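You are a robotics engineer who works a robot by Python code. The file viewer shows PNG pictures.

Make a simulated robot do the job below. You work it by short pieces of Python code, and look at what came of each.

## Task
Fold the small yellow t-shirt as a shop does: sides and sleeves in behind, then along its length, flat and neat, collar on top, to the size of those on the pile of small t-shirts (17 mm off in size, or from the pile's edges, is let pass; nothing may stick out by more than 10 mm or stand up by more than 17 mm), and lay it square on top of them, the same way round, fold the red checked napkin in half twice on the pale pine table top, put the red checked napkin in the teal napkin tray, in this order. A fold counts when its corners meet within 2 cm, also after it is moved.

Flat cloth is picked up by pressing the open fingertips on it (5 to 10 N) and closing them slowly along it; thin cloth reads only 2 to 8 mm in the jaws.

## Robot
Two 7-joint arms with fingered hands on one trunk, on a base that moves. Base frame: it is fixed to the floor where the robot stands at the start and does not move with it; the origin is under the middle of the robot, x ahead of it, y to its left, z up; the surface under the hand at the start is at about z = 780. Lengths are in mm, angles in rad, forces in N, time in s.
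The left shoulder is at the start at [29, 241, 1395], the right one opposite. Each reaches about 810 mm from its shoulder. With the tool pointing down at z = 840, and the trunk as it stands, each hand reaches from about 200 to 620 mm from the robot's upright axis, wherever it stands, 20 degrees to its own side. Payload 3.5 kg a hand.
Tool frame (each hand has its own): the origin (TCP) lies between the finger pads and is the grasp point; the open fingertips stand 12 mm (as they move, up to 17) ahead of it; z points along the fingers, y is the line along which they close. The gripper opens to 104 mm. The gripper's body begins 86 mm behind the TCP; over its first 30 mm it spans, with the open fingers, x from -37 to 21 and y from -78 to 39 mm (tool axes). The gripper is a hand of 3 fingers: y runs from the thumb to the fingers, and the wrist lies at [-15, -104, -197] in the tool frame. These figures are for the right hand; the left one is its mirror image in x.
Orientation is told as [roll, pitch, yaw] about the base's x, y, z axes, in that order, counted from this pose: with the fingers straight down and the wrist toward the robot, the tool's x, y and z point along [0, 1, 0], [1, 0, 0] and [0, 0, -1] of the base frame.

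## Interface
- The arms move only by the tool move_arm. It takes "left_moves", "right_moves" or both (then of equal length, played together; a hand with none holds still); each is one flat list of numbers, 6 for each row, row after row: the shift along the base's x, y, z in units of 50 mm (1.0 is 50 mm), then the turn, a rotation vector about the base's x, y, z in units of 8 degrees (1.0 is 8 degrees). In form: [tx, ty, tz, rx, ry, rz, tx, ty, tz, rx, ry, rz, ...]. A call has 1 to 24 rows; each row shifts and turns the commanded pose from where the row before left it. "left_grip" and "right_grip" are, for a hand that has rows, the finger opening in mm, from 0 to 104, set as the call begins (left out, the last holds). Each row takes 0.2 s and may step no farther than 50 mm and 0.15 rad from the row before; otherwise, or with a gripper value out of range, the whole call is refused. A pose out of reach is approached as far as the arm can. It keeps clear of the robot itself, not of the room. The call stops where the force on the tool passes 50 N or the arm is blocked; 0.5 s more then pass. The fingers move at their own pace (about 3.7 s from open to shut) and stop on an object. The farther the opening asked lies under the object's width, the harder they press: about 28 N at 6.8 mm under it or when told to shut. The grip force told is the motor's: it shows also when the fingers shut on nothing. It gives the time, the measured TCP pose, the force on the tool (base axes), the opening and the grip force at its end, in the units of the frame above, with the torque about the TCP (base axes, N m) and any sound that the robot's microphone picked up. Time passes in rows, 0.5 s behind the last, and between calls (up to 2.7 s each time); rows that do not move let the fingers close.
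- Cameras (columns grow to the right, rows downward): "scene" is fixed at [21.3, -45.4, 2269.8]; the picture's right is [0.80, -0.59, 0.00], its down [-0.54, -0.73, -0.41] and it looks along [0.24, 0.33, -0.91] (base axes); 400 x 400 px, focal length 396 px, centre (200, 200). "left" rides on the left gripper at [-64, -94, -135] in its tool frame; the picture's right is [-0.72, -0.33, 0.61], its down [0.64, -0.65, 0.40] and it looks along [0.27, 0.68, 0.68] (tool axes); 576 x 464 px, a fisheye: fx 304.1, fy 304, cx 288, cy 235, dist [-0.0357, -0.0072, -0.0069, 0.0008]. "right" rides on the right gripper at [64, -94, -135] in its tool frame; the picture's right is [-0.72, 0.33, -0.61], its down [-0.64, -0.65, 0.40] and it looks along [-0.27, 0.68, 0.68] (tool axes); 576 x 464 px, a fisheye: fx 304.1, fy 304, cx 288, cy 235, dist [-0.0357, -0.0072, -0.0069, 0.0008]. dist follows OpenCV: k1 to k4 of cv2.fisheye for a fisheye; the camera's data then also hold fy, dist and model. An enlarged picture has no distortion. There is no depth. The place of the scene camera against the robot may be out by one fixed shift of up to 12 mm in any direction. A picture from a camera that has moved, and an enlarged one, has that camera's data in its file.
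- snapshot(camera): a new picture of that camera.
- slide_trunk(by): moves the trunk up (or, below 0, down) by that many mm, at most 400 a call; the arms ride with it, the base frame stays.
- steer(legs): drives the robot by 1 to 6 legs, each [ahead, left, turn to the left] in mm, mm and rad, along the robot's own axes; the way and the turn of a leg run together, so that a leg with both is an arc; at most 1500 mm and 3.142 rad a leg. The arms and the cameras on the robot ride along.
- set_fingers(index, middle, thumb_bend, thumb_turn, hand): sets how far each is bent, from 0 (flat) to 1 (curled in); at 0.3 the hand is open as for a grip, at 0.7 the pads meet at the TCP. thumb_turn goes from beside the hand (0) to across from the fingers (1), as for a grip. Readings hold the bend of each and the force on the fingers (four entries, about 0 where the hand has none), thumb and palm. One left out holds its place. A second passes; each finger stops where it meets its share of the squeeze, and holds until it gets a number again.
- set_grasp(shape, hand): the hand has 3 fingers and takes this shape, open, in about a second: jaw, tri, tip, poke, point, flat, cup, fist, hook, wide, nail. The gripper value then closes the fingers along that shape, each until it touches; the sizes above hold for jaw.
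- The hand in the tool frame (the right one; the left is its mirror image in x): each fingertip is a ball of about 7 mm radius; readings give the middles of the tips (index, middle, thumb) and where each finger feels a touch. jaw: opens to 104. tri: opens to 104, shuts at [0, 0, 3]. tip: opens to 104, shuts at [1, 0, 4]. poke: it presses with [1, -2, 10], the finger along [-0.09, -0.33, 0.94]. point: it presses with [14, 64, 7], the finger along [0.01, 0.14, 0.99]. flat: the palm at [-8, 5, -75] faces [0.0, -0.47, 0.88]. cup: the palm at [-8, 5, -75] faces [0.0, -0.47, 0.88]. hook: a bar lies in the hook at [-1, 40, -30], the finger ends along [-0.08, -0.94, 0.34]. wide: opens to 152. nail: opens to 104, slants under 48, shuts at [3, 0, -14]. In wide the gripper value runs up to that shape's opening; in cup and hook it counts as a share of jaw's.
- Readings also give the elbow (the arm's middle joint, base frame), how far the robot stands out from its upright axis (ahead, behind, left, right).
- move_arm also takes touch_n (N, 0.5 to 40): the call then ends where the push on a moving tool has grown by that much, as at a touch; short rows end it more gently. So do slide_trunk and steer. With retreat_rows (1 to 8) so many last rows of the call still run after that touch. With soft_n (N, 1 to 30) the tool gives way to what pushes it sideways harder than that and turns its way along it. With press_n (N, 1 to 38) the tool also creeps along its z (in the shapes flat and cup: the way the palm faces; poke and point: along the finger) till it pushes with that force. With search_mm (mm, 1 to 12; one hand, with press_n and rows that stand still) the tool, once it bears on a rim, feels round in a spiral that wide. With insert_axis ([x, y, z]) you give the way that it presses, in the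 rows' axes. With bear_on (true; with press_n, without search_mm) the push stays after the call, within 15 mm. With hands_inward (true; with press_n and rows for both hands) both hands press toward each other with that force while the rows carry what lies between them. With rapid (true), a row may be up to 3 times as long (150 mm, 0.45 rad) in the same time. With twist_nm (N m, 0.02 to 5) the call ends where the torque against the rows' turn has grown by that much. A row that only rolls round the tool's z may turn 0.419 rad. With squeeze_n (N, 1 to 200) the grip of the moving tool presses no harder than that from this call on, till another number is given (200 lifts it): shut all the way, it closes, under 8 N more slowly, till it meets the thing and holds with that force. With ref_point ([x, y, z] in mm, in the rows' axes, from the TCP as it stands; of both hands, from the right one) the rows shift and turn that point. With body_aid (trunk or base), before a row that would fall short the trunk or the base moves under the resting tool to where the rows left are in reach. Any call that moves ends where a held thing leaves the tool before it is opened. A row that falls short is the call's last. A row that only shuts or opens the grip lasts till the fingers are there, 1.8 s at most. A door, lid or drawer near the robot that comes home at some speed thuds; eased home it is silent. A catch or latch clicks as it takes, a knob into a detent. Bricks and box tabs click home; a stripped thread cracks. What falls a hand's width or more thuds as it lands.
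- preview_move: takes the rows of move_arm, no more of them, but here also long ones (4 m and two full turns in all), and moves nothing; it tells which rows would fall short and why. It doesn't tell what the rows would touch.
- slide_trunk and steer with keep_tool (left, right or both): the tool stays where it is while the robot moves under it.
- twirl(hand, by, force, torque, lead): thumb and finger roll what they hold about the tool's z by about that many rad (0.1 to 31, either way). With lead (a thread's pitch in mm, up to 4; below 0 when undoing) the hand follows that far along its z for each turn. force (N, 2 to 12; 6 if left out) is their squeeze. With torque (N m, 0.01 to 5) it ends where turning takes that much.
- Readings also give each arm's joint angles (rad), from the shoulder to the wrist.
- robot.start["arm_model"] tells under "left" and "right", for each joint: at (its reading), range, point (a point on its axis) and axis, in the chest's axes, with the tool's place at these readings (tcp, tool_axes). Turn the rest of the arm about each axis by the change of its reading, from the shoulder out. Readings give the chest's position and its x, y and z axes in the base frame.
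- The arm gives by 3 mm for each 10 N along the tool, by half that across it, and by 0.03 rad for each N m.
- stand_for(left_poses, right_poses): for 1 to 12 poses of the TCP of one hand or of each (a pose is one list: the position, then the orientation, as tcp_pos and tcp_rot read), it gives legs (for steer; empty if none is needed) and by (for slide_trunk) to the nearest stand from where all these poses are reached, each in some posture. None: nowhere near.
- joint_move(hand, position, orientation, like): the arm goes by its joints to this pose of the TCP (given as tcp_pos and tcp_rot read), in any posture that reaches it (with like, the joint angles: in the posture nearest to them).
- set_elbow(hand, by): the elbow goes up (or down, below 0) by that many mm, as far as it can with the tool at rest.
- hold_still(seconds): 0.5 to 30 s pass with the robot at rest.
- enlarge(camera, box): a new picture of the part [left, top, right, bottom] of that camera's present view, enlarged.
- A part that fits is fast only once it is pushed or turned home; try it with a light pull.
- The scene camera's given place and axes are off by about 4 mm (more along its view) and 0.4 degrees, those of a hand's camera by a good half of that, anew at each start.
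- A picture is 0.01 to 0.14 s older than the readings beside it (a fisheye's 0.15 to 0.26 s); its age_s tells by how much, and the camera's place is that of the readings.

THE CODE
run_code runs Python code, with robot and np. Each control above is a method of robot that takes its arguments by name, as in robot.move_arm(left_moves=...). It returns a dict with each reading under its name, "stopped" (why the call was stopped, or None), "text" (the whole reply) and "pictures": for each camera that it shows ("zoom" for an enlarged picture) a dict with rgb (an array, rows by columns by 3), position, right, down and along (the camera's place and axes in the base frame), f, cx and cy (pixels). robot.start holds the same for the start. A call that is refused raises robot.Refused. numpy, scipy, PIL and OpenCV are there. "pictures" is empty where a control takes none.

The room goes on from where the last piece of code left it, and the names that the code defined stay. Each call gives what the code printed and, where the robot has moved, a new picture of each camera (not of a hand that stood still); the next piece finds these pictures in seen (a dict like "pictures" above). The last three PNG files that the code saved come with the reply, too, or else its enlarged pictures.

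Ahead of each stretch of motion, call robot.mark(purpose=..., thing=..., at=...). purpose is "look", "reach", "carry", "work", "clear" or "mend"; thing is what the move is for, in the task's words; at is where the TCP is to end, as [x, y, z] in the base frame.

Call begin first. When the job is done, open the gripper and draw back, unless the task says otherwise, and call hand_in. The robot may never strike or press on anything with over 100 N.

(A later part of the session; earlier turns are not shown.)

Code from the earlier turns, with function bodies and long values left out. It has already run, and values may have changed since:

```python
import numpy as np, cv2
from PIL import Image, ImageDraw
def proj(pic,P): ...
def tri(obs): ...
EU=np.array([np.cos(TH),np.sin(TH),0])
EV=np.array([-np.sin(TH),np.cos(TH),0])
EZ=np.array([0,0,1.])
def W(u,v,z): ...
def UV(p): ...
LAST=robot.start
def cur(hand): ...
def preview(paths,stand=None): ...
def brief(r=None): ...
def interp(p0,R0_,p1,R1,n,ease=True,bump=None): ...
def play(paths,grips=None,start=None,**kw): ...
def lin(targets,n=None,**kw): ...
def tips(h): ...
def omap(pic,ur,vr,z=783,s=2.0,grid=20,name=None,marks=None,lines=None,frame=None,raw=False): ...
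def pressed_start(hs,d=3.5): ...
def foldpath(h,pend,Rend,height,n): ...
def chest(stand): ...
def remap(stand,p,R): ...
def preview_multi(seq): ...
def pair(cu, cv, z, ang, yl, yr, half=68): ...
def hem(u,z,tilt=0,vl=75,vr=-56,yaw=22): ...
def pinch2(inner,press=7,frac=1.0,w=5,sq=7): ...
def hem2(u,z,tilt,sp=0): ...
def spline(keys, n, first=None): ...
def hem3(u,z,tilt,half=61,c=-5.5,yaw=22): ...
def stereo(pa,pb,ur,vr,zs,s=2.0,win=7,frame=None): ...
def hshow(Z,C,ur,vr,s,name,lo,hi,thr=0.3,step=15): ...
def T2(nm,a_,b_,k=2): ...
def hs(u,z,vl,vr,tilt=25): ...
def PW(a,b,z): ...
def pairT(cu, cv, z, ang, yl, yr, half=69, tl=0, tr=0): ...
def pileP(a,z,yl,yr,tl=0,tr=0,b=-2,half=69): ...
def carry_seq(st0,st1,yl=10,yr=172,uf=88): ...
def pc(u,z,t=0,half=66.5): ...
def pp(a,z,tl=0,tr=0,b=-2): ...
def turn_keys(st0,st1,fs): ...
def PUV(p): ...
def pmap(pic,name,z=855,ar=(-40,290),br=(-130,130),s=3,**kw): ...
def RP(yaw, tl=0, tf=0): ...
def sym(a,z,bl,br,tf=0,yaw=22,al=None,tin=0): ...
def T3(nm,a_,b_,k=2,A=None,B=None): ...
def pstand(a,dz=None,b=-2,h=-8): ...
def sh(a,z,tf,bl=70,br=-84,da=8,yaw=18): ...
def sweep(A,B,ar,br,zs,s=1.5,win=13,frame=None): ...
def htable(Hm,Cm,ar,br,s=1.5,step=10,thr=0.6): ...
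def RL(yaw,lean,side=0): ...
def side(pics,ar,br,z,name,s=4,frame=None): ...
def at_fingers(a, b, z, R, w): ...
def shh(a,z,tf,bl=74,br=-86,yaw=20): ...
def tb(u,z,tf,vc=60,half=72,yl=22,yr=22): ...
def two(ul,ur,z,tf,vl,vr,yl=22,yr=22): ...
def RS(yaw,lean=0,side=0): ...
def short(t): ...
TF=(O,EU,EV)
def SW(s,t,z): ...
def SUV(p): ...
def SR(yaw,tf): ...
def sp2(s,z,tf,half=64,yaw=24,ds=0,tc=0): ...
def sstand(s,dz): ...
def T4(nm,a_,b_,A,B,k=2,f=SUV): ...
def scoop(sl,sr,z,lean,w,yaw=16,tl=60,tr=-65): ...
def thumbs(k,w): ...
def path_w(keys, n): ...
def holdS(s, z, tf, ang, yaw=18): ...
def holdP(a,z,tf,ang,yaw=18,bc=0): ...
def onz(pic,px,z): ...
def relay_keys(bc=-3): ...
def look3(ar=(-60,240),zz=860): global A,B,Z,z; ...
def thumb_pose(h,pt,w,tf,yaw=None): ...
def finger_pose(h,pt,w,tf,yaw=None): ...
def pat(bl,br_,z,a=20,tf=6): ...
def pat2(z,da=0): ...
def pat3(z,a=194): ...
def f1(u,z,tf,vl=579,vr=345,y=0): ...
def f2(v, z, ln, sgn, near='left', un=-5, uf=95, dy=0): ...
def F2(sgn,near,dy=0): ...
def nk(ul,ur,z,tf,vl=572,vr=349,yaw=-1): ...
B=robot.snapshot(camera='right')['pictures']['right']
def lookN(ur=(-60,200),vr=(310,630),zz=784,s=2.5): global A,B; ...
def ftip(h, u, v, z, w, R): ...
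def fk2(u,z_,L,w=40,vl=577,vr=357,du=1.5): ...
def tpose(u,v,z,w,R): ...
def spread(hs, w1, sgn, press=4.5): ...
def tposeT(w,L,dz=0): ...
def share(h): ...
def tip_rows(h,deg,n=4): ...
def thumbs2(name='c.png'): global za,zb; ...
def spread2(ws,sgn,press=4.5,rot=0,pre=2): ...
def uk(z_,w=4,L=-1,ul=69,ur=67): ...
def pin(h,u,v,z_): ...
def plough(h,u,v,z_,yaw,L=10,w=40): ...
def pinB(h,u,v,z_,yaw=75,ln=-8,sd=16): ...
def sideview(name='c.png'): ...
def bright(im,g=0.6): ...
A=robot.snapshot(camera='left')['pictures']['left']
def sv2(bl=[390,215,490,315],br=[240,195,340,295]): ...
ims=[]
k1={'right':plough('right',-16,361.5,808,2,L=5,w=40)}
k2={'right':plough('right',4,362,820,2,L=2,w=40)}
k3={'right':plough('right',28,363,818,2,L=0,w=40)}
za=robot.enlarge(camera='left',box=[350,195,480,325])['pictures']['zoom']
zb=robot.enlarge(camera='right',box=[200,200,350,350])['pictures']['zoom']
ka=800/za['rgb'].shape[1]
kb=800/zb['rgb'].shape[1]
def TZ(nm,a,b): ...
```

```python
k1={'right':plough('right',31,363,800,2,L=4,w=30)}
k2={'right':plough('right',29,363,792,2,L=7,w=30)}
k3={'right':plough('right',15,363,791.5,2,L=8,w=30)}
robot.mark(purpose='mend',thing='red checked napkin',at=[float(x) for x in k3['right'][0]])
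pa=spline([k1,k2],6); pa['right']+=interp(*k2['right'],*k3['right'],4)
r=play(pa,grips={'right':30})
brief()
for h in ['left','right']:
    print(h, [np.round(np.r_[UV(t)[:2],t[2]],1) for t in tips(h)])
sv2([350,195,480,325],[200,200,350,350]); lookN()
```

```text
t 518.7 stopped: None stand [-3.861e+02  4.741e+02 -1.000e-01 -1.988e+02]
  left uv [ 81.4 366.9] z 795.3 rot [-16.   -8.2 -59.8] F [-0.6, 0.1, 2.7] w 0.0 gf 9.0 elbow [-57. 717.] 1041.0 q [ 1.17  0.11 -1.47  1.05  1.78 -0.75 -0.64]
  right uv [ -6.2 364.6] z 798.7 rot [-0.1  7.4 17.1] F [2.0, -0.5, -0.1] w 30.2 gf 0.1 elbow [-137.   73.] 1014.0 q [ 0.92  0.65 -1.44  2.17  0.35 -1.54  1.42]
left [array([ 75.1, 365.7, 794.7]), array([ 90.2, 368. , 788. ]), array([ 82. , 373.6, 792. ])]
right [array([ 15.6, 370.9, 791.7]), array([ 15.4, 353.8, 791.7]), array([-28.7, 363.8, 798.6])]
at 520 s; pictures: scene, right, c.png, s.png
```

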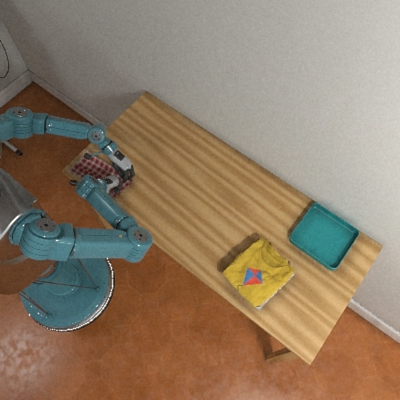

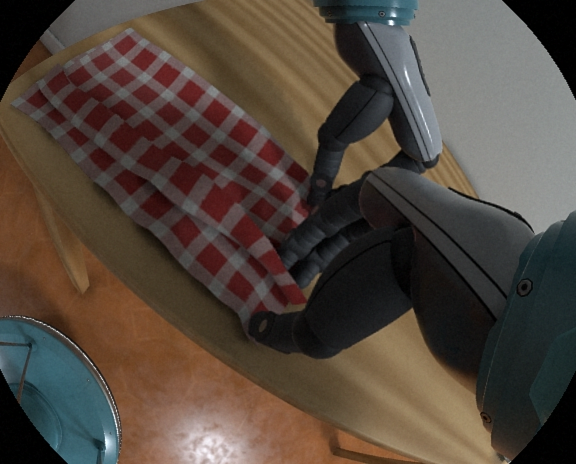

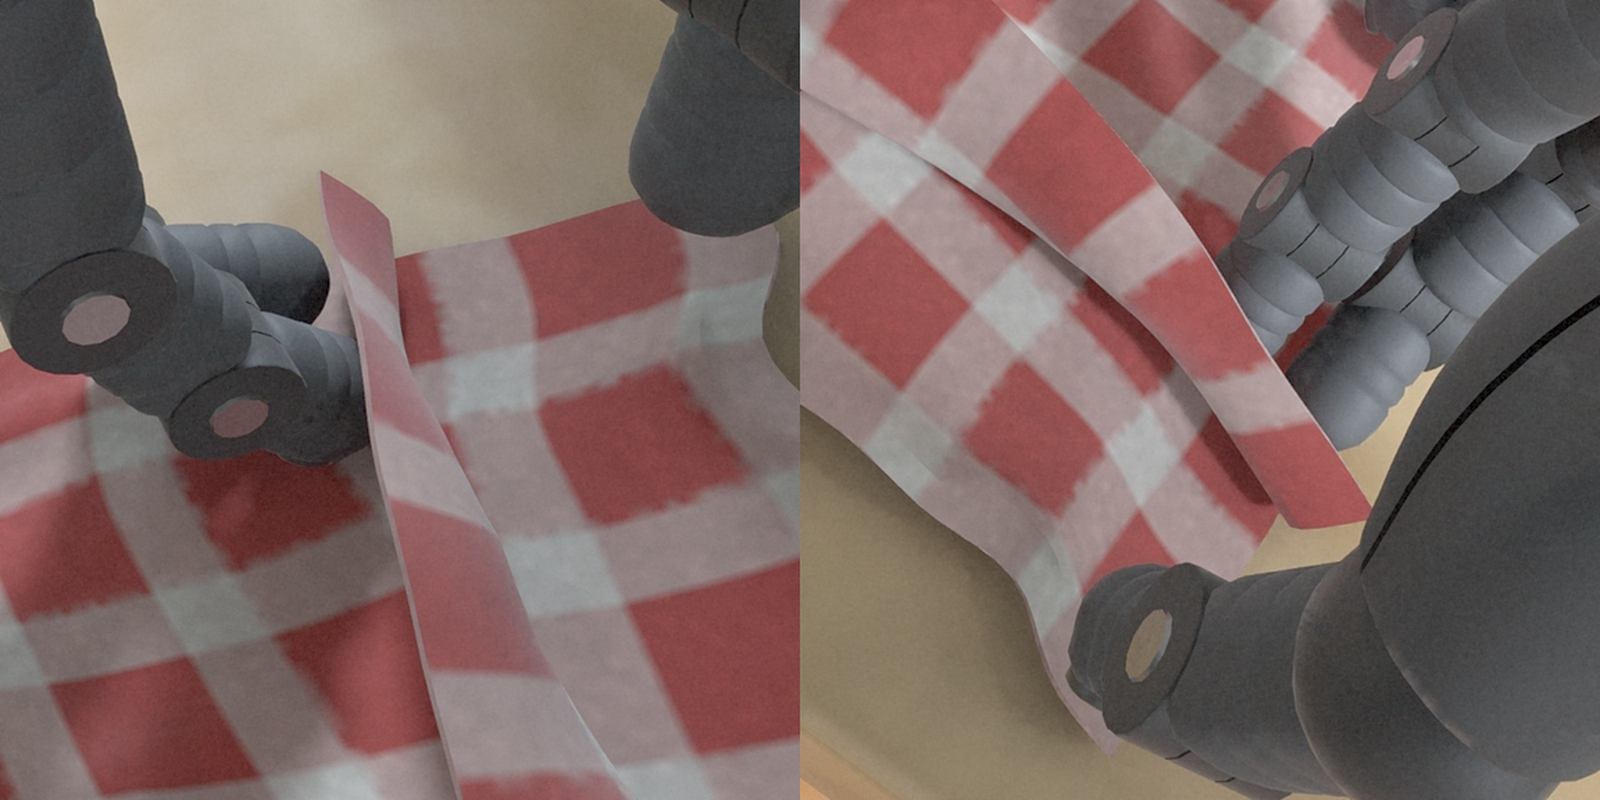

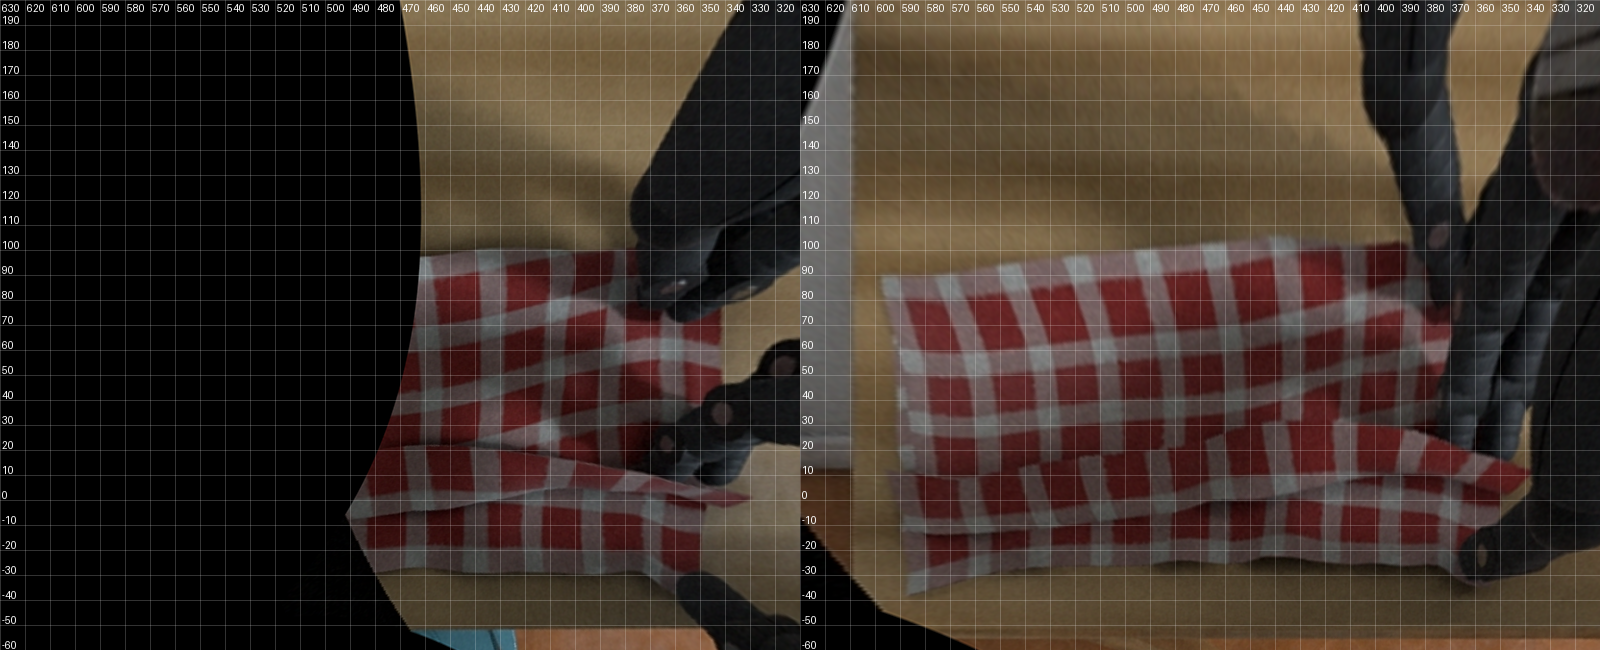

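```python
za=robot.enlarge(camera='left',box=[350,195,480,325])['pictures']['zoom']; zb=robot.enlarge(camera='right',box=[200,200,350,350])['pictures']['zoom']
TZ('corner',(322,171),(1373,516))
TZ('apex end',(388,217),(1297,528))
TZ('edge s1 r',(340,258),(1303,404))
TZ('edge s1 l',(353,296),(1277,362))
TZ('edge s2 r',(374,424),(1207,252))
TZ('edge s2 l',(390,503),(1160,186))
TZ('edge s3 r',(430,668),(1065,75))
TZ('apex s1',(399,325),(1238,434))
TZ('apex s2',(487,525),(1082,245))
sv2([350,195,480,325],[200,200,350,350])
```

```text
corner [  3.3 344.1] 798.4 [0.7 0.7]
apex end [ -1.7 349.6] 792.8 [0.9 0.9]
edge s1 r [  6.7 361. ] 801.7 [0.8 0.8]
edge s1 l [  7.6 367.4] 803.0 [0.6 0.6]
edge s2 r [ 11.8 382.9] 803.3 [0.2 0.2]
edge s2 l [ 13.7 392.3] 804.0 [0.2 0.2]
edge s3 r [ 16.6 408.9] 803.7 [0.1 0.1]
apex s1 [  3.1 362.9] 791.1 [0.1 0.1]
apex s2 [  5.7 393.5] 796.5 [0.5 0.5]
at 523 s; pictures: c.png
```

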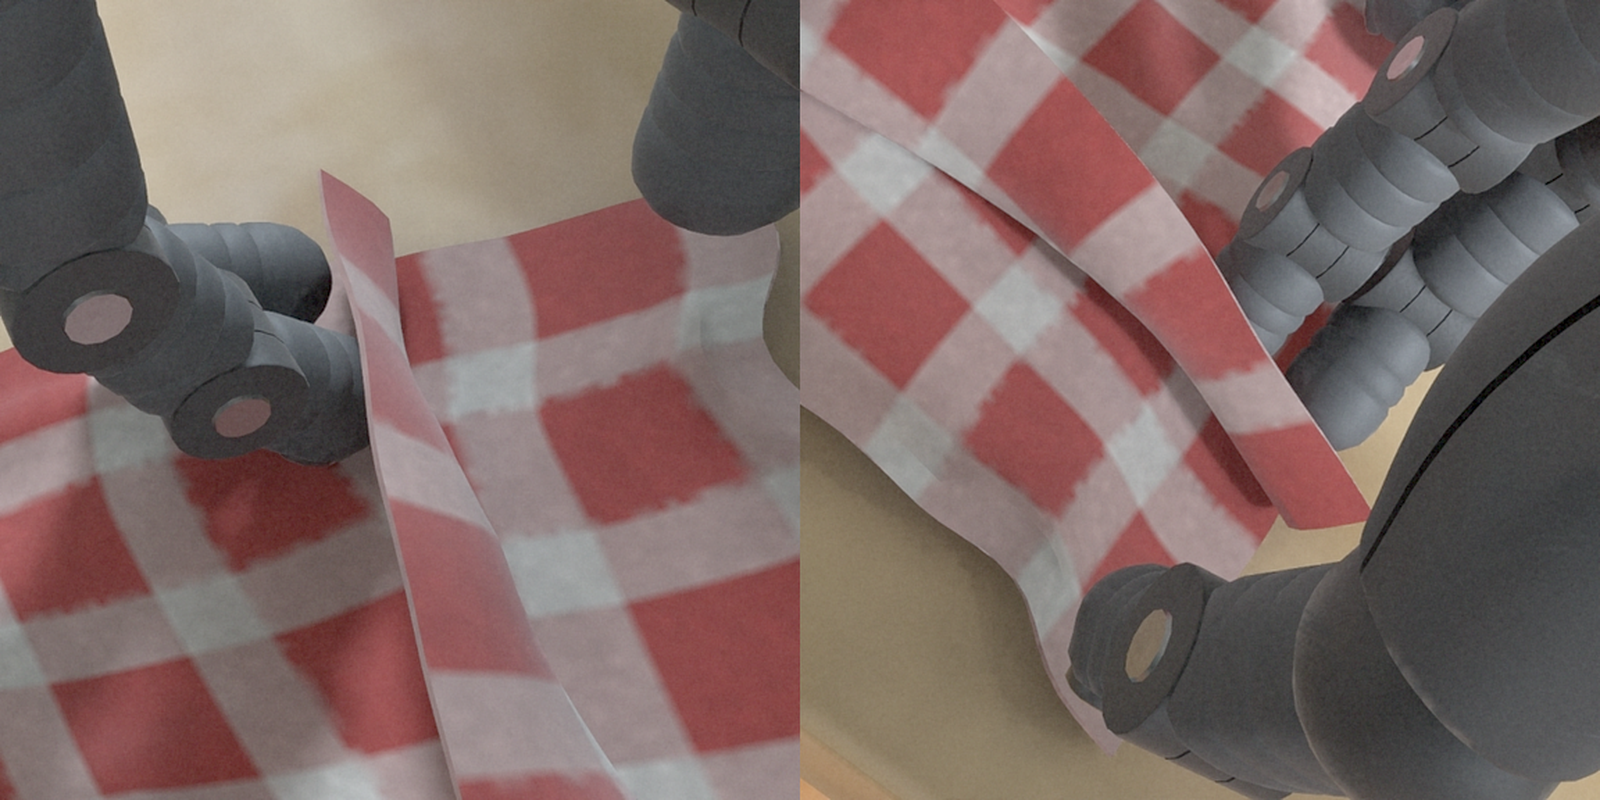

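```python
ws=[24.4,18.8,13.2,7.6,3,2,2]
pa={'right':[plough('right',15,363,791.2,2,L=8-4*min(1,(i+1)/5),w=w_) for i,w_ in enumerate(ws)]}
r=play(pa,grips={'right':0},squeeze_n=7)
brief()
for h in ['left','right']:
    print(h, [np.round(np.r_[UV(t)[:2],t[2]],1) for t in tips(h)])
print(LAST['right_finger forces'])
sv2([350,195,480,325],[200,200,350,350]); lookN()
```

```text
t 526.4 stopped: None stand [-3.861e+02  4.741e+02 -1.000e-01 -1.987e+02]
  left uv [ 81.4 367. ] z 795.3 rot [-16.   -8.1 -59.8] F [-0.6, -0.2, 2.4] w 0.0 gf 8.6 elbow [-57. 717.] 1041.0 q [ 1.17  0.11 -1.47  1.05  1.78 -0.75 -0.64]
  right uv [  7.3 365. ] z 795.9 rot [ 0.2  4.5 17.2] F [1.4, -0.4, 0.0] w 0.0 gf 2.0 elbow [-139.   72.] 1012.0 q [ 0.91  0.65 -1.44  2.14  0.29 -1.5   1.42]
left [array([ 75.1, 365.8, 794.7]), array([ 90.2, 368.2, 788. ]), array([ 82. , 373.7, 792. ])]
right [array([  8.7, 372.1, 791.3]), array([  8.8, 354. , 790.4]), array([ -3. , 364.1, 792.4])]
[0.1, 0.0, 0.1, 0.0, 0.1, 0.0]
at 528 s; pictures: scene, right, c.png, s.png
```

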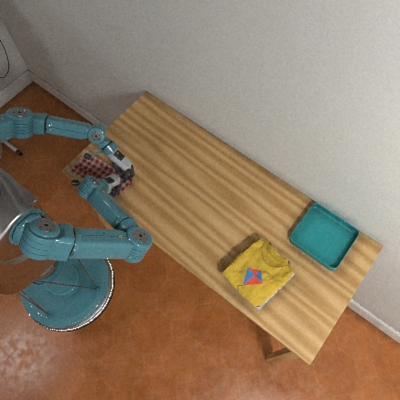

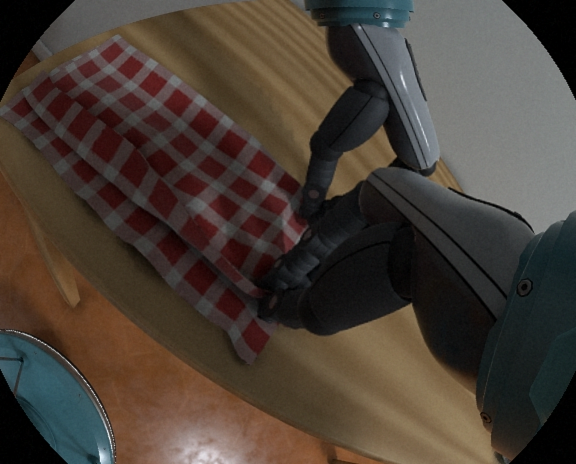

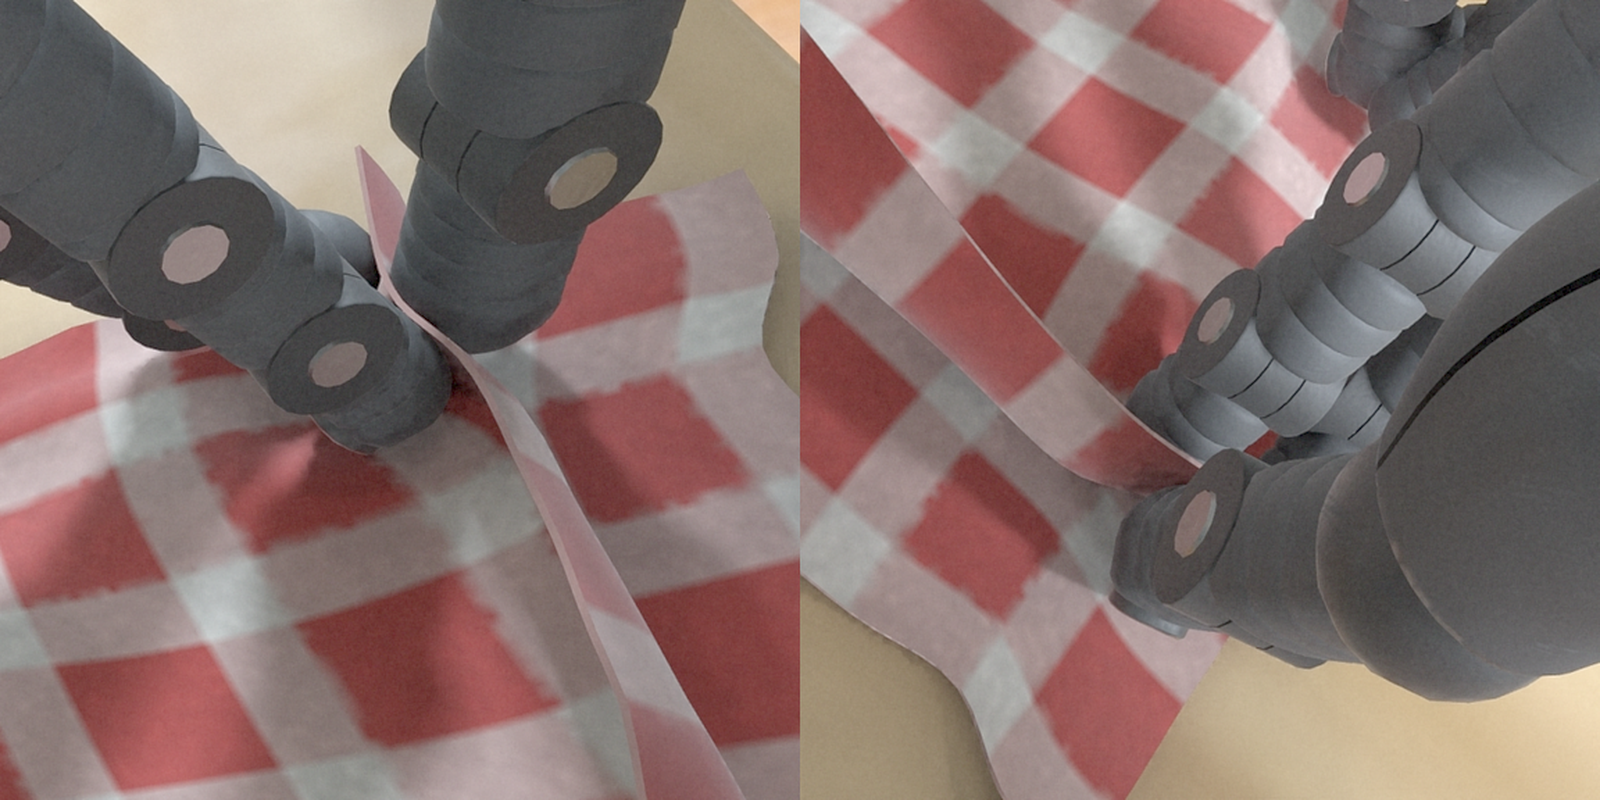

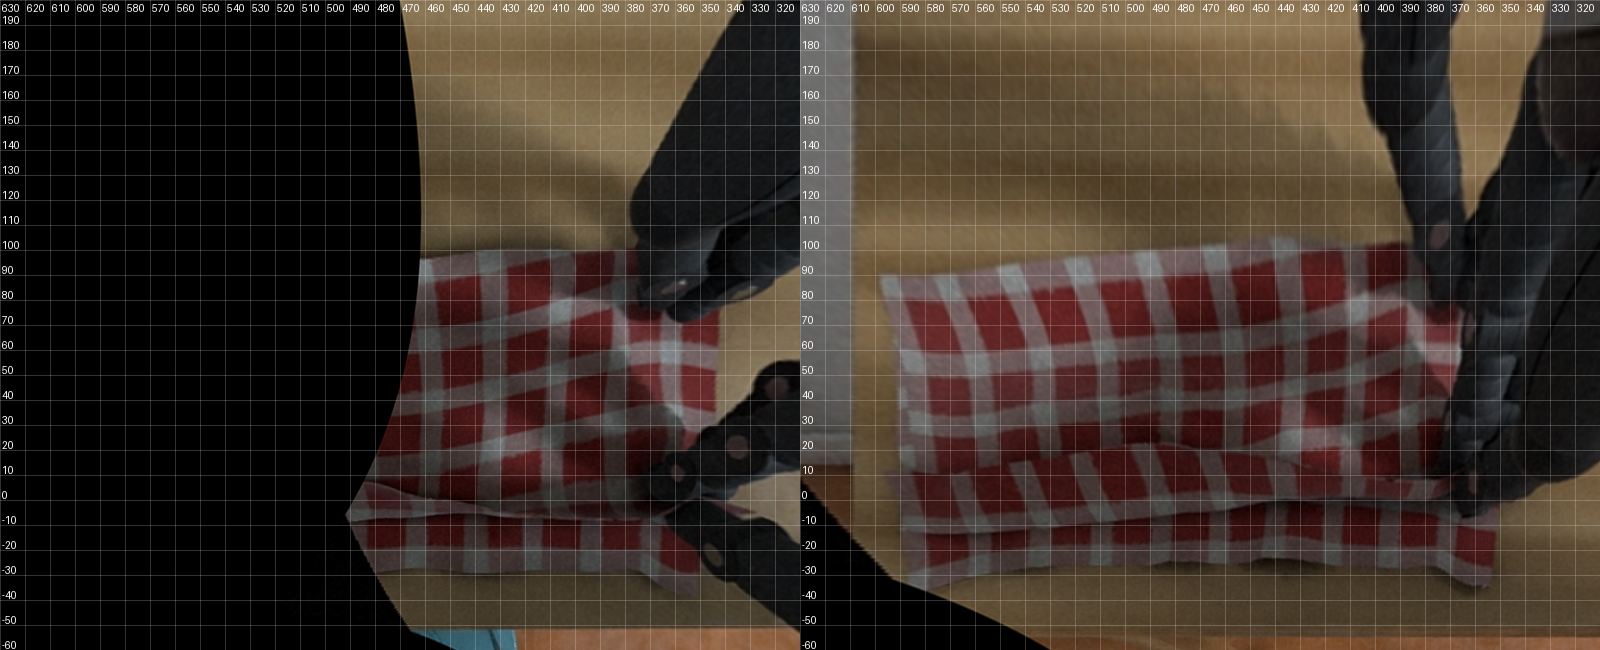

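```python
pl,Rl=cur('left'); pr,Rr=cur('right')
kr=(W(4,364,810),RS(6,-4))
k1={'left':(pl+22*EZ+8*EV+4*EU,Rl),'right':(pr,Rr)}
k2={'left':(W(60,440,850),RS(-58,0,8)),'right':interp(pr,Rr,*kr,2)[0]}
k3={'left':plough('left',28,505,825,-35,L=8,w=30),'right':kr}
pa=spline([k1,k2,k3],14)
print(preview(pa))
robot.mark(purpose='mend',thing='red checked napkin',at=[float(x) for x in k3['left'][0]])
pa1={h:pa[h][:3] for h in pa}; pa2={h:pa[h][3:] for h in pa}
```

```text
every row is in reach
at 530 s; pictures: scene
```

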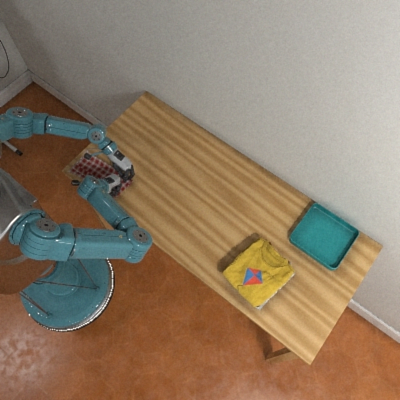

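```python
r=play(pa,grips={'left':30})
brief()
for h in ['left','right']:
    print(h, [np.round(np.r_[UV(t)[:2],t[2]],1) for t in tips(h)])
lookN()
```

```text
t 535.4 stopped: None stand [-3.861e+02  4.741e+02 -1.000e-01 -1.983e+02]
  left uv [  9.5 515.8] z 831.2 rot [  0.    7.6 -19.8] F [0.4, 0.0, 0.3] w 29.6 gf 0.0 elbow [-69. 848.] 1088.0 q [ 1.31  0.55 -1.7   2.08  0.66 -1.18  1.09]
  right uv [  4.  364.2] z 809.2 rot [-0.1 -4.1 21. ] F [0.4, -0.4, -0.2] w 0.0 gf 6.9 elbow [-151.   60.] 1012.0 q [ 0.87  0.7  -1.49  2.24  0.08 -1.48  1.43]
left [array([ 23.2, 498.7, 824. ]), array([ 33.3, 513.1, 824.7]), array([ -9.5, 529.3, 831.3])]
right [array([  5.7, 369.2, 805.2]), array([  5.9, 353.6, 804.4]), array([ -5.3, 362.2, 804.4])]
at 535 s; pictures: scene, right, left, s.png
```

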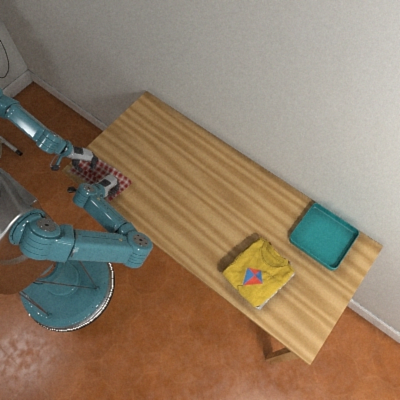

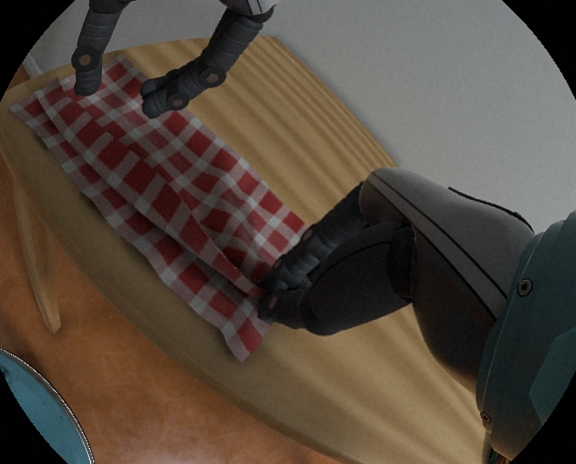

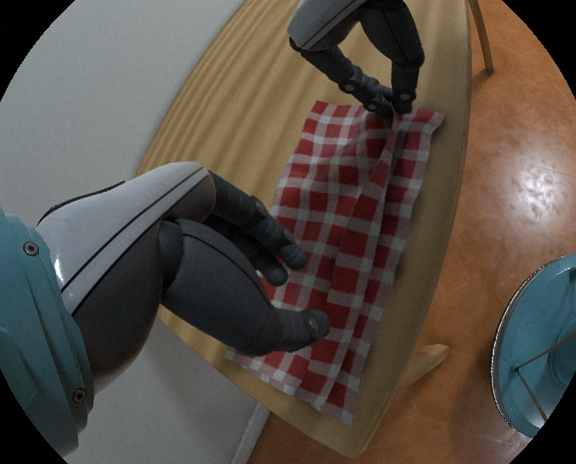

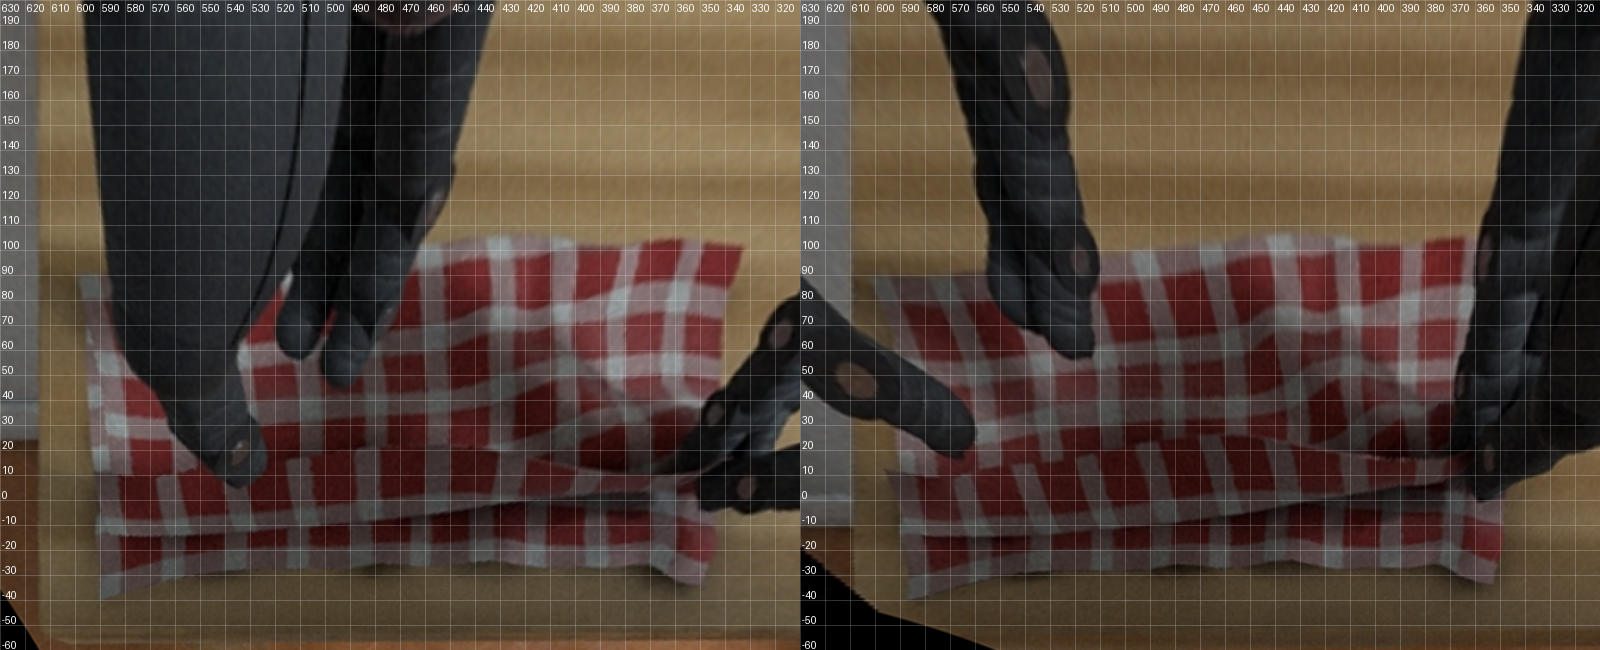

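```python
def zoomat(h,P,half=60):
    pic=A if h=='left' else B
    c=proj(pic,np.array([P]))[0]
    x0=int(np.clip(c[0]-half,0,576-2*half)); y0=int(np.clip(c[1]-half,0,464-2*half))
    return robot.enlarge(camera=h,box=[x0,y0,x0+2*half,y0+2*half])['pictures']['zoom']
def zz2(P,hl=70,hr=70,g=0.6):
    global za,zb,ka,kb
    za=zoomat('left',P,hl); zb=zoomat('right',P,hr); ka=800/za['rgb'].shape[1]; kb=800/zb['rgb'].shape[1]
    Image.fromarray(bright(np.hstack([za['rgb'],zb['rgb']]),g)).resize((1600,800),Image.LANCZOS).save('c.png')
zz2(W(10,450,795),90,90)
print('camL',UV(A['position']),A['position'][2],'camR',UV(B['position']),B['position'][2])
```

```text
camL [-89.77672697 505.64586352] 978.0 camR [-105.98417484  417.93971417] 936.5
at 535 s; pictures: c.png
```

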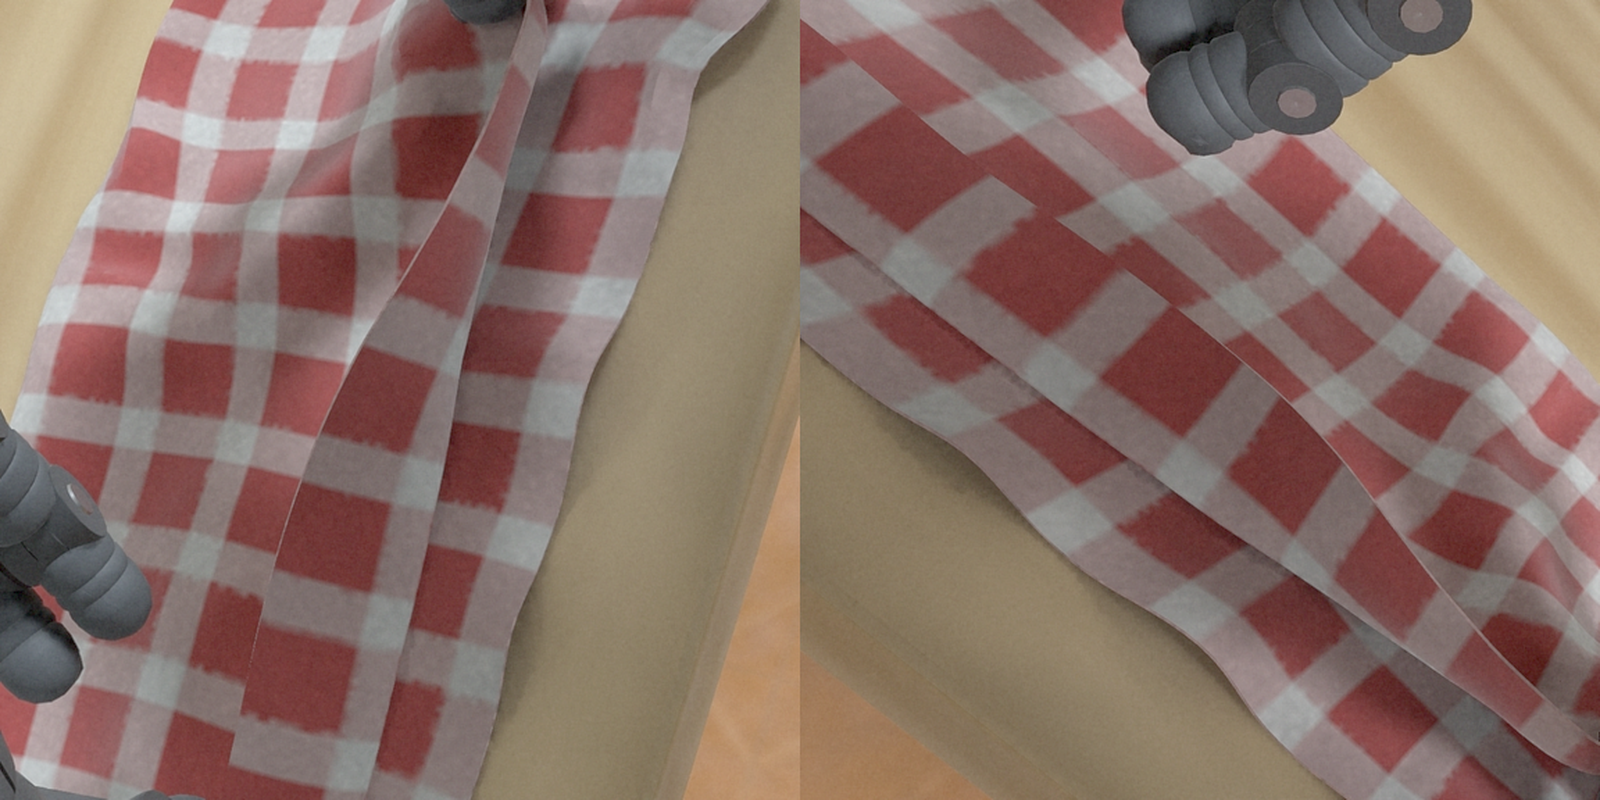

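```python
TZ('s2 r',(474,152),(1480,635))
TZ('s2 l',(447,203),(1440,588))
TZ('s3 r',(398,290),(1372,495))
TZ('s3 l',(362,344),(1343,463))
TZ('s4 r',(320,433),(1283,397))
TZ('s4 l',(300,482),(1248,366))
TZ('s5 r',(275,570),(1168,305))
TZ('s5 l',(262,620),(1124,269))
TZ('s6 r',(241,710),(1037,207))
TZ('s6 l',(231,765),(990,177))
```

```text
s2 r [ -3.9 404.3] 810.6 [0.6 0.6]
s2 l [ -2.7 414.3] 811.1 [0.8 0.8]
s3 r [ -1.5 432.3] 814.6 [0.7 0.7]
s3 l [  4.9 440.1] 808.2 [0.9 0.9]
s4 r [  9.5 455.6] 803.9 [0.5 0.5]
s4 l [ 12.  464.2] 800.5 [0.4 0.4]
s5 r [ 11.9 480.4] 798.0 [0.6 0.6]
s5 l [ 11.7 489.5] 796.8 [0.5 0.5]
s6 r [ 10.8 505.7] 794.3 [0.7 0.7]
s6 l [ 11.4 515.4] 790.4 [0.4 0.4]
at 535 s; pictures: none, as the robot has not moved
```

```python
pr,Rr=cur('right'); kr=(pr-3*EZ,RS(14,-6))
k1={'left':plough('left',31,478,803,-48,L=8,w=30),'right':kr}
k2={'left':plough('left',28,477,792,-48,L=8,w=30),'right':kr}
k3={'left':plough('left',11,482,791.3,-48,L=8,w=30),'right':kr}
pa=spline([k1,k2],8)
for h in pa: pa[h]+=interp(*k2[h],*k3[h],4)
print(preview(pa))
robot.mark(purpose='mend',thing='red checked napkin',at=[float(x) for x in k3['left'][0]])
r=play(pa)
brief()
def tp():
    for h in ['left','right']: print(h, [np.round(np.r_[UV(t)[:2],t[2]],1) for t in tips(h)])
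tp(); lookN(); zz2(W(5,490,795),70,60)
```

```text
every row is in reach
t 538.2 stopped: None stand [-3.861e+02  4.741e+02 -1.000e-01 -1.984e+02]
  left uv [ -4.5 495.7] z 798.2 rot [  0.1   8.2 -32.8] F [0.7, -0.1, 0.5] w 29.6 gf 0.1 elbow [-65. 832.] 1078.0 q [ 1.3   0.5  -1.78  1.99  0.67 -1.02  0.9 ]
  right uv [  4.2 364.6] z 806.8 rot [ 0.2 -5.8 28.9] F [0.4, 0.0, 0.0] w 0.0 gf 7.1 elbow [-158.   45.] 1021.0 q [ 0.88  0.76 -1.52  2.25  0.06 -1.32  1.35]
left [array([  4.9, 476. , 790.8]), array([ 18. , 487.8, 791.5]), array([-20.1, 513. , 798.5])]
right [array([  5.3, 369.8, 802.9]), array([  7.7, 354.3, 801.9]), array([ -4.6, 361.4, 801.7])]
at 538 s; pictures: scene, right, left, s.png, c.png
```

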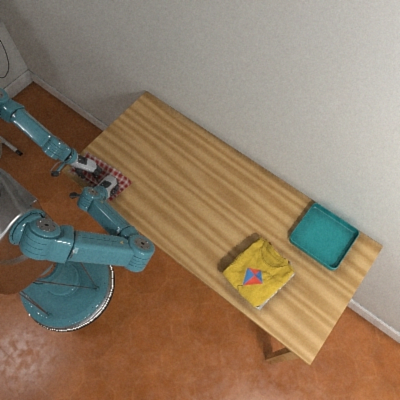

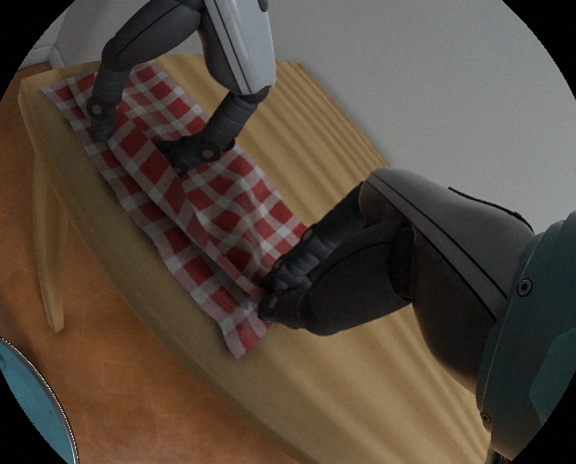

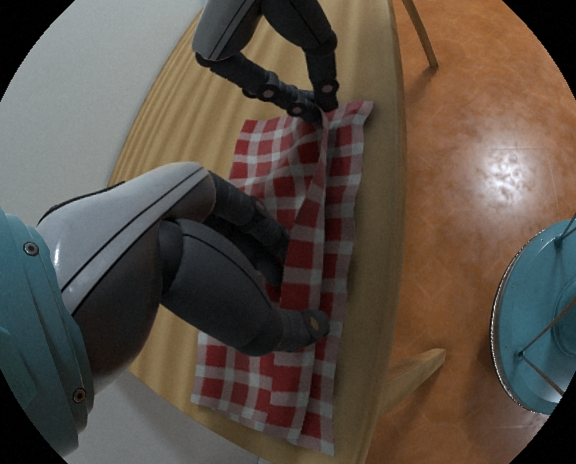

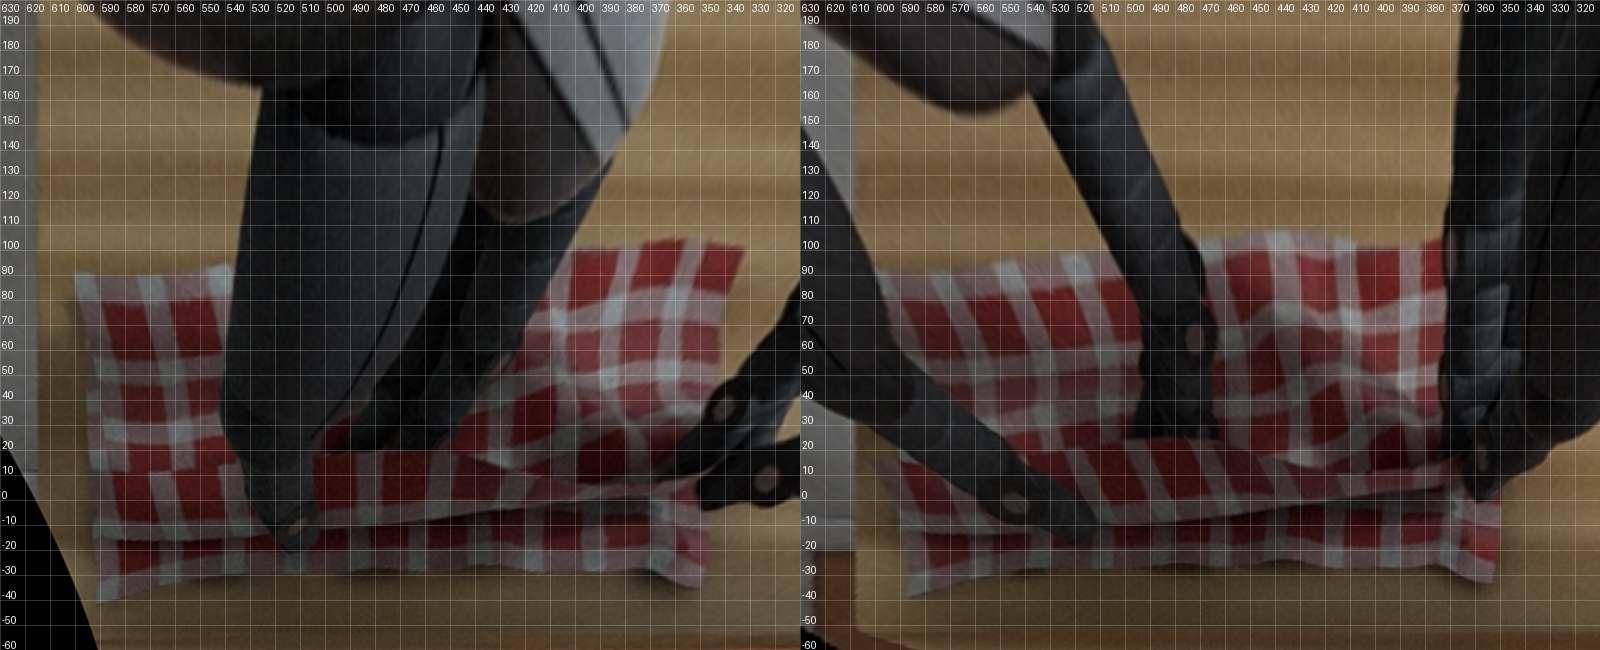

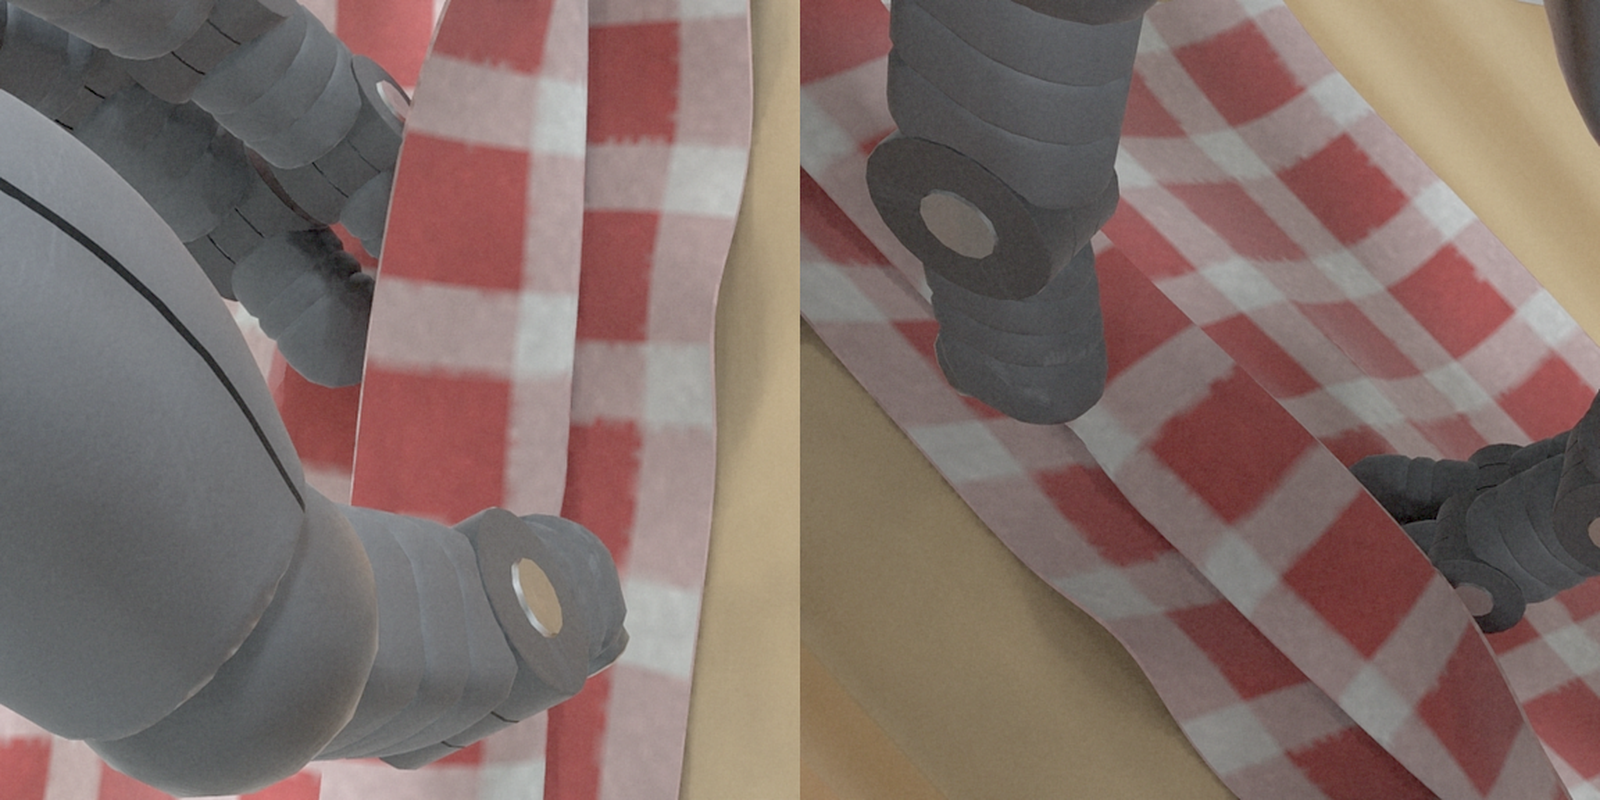

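```python
k4={'left':plough('left',3,535,791.0,-30,L=8,w=30)}
robot.mark(purpose='mend',thing='red checked napkin',at=[float(x) for x in k4['left'][0]])
r=play(lin(k4,9,ease=False))
brief(); tp(); lookN(); zz2(W(0,545,795),70,50)
```

```text
t 540.4 stopped: None stand [-3.861e+02  4.741e+02 -1.000e-01 -1.984e+02]
  left uv [-17.1 543.7] z 798.2 rot [ -0.1   7.9 -15. ] F [0.1, -0.4, 0.8] w 29.6 gf 0.0 elbow [-94. 869.] 1063.0 q [ 1.19  0.63 -1.73  2.14  0.5  -1.2   1.19]
  right uv [  4.2 364.6] z 806.8 rot [ 0.2 -5.8 28.9] F [0.2, -0.4, 0.2] w 0.0 gf 6.8 elbow [-158.   45.] 1021.0 q [ 0.88  0.76 -1.52  2.25  0.06 -1.32  1.35]
left [array([ -2.1, 527.8, 791. ]), array([  6.7, 543.1, 791.5]), array([-37.2, 555.5, 798.4])]
right [array([  5.3, 369.8, 802.9]), array([  7.7, 354.3, 801.9]), array([ -4.6, 361.4, 801.7])]
at 541 s; pictures: scene, left, s.png, c.png
```

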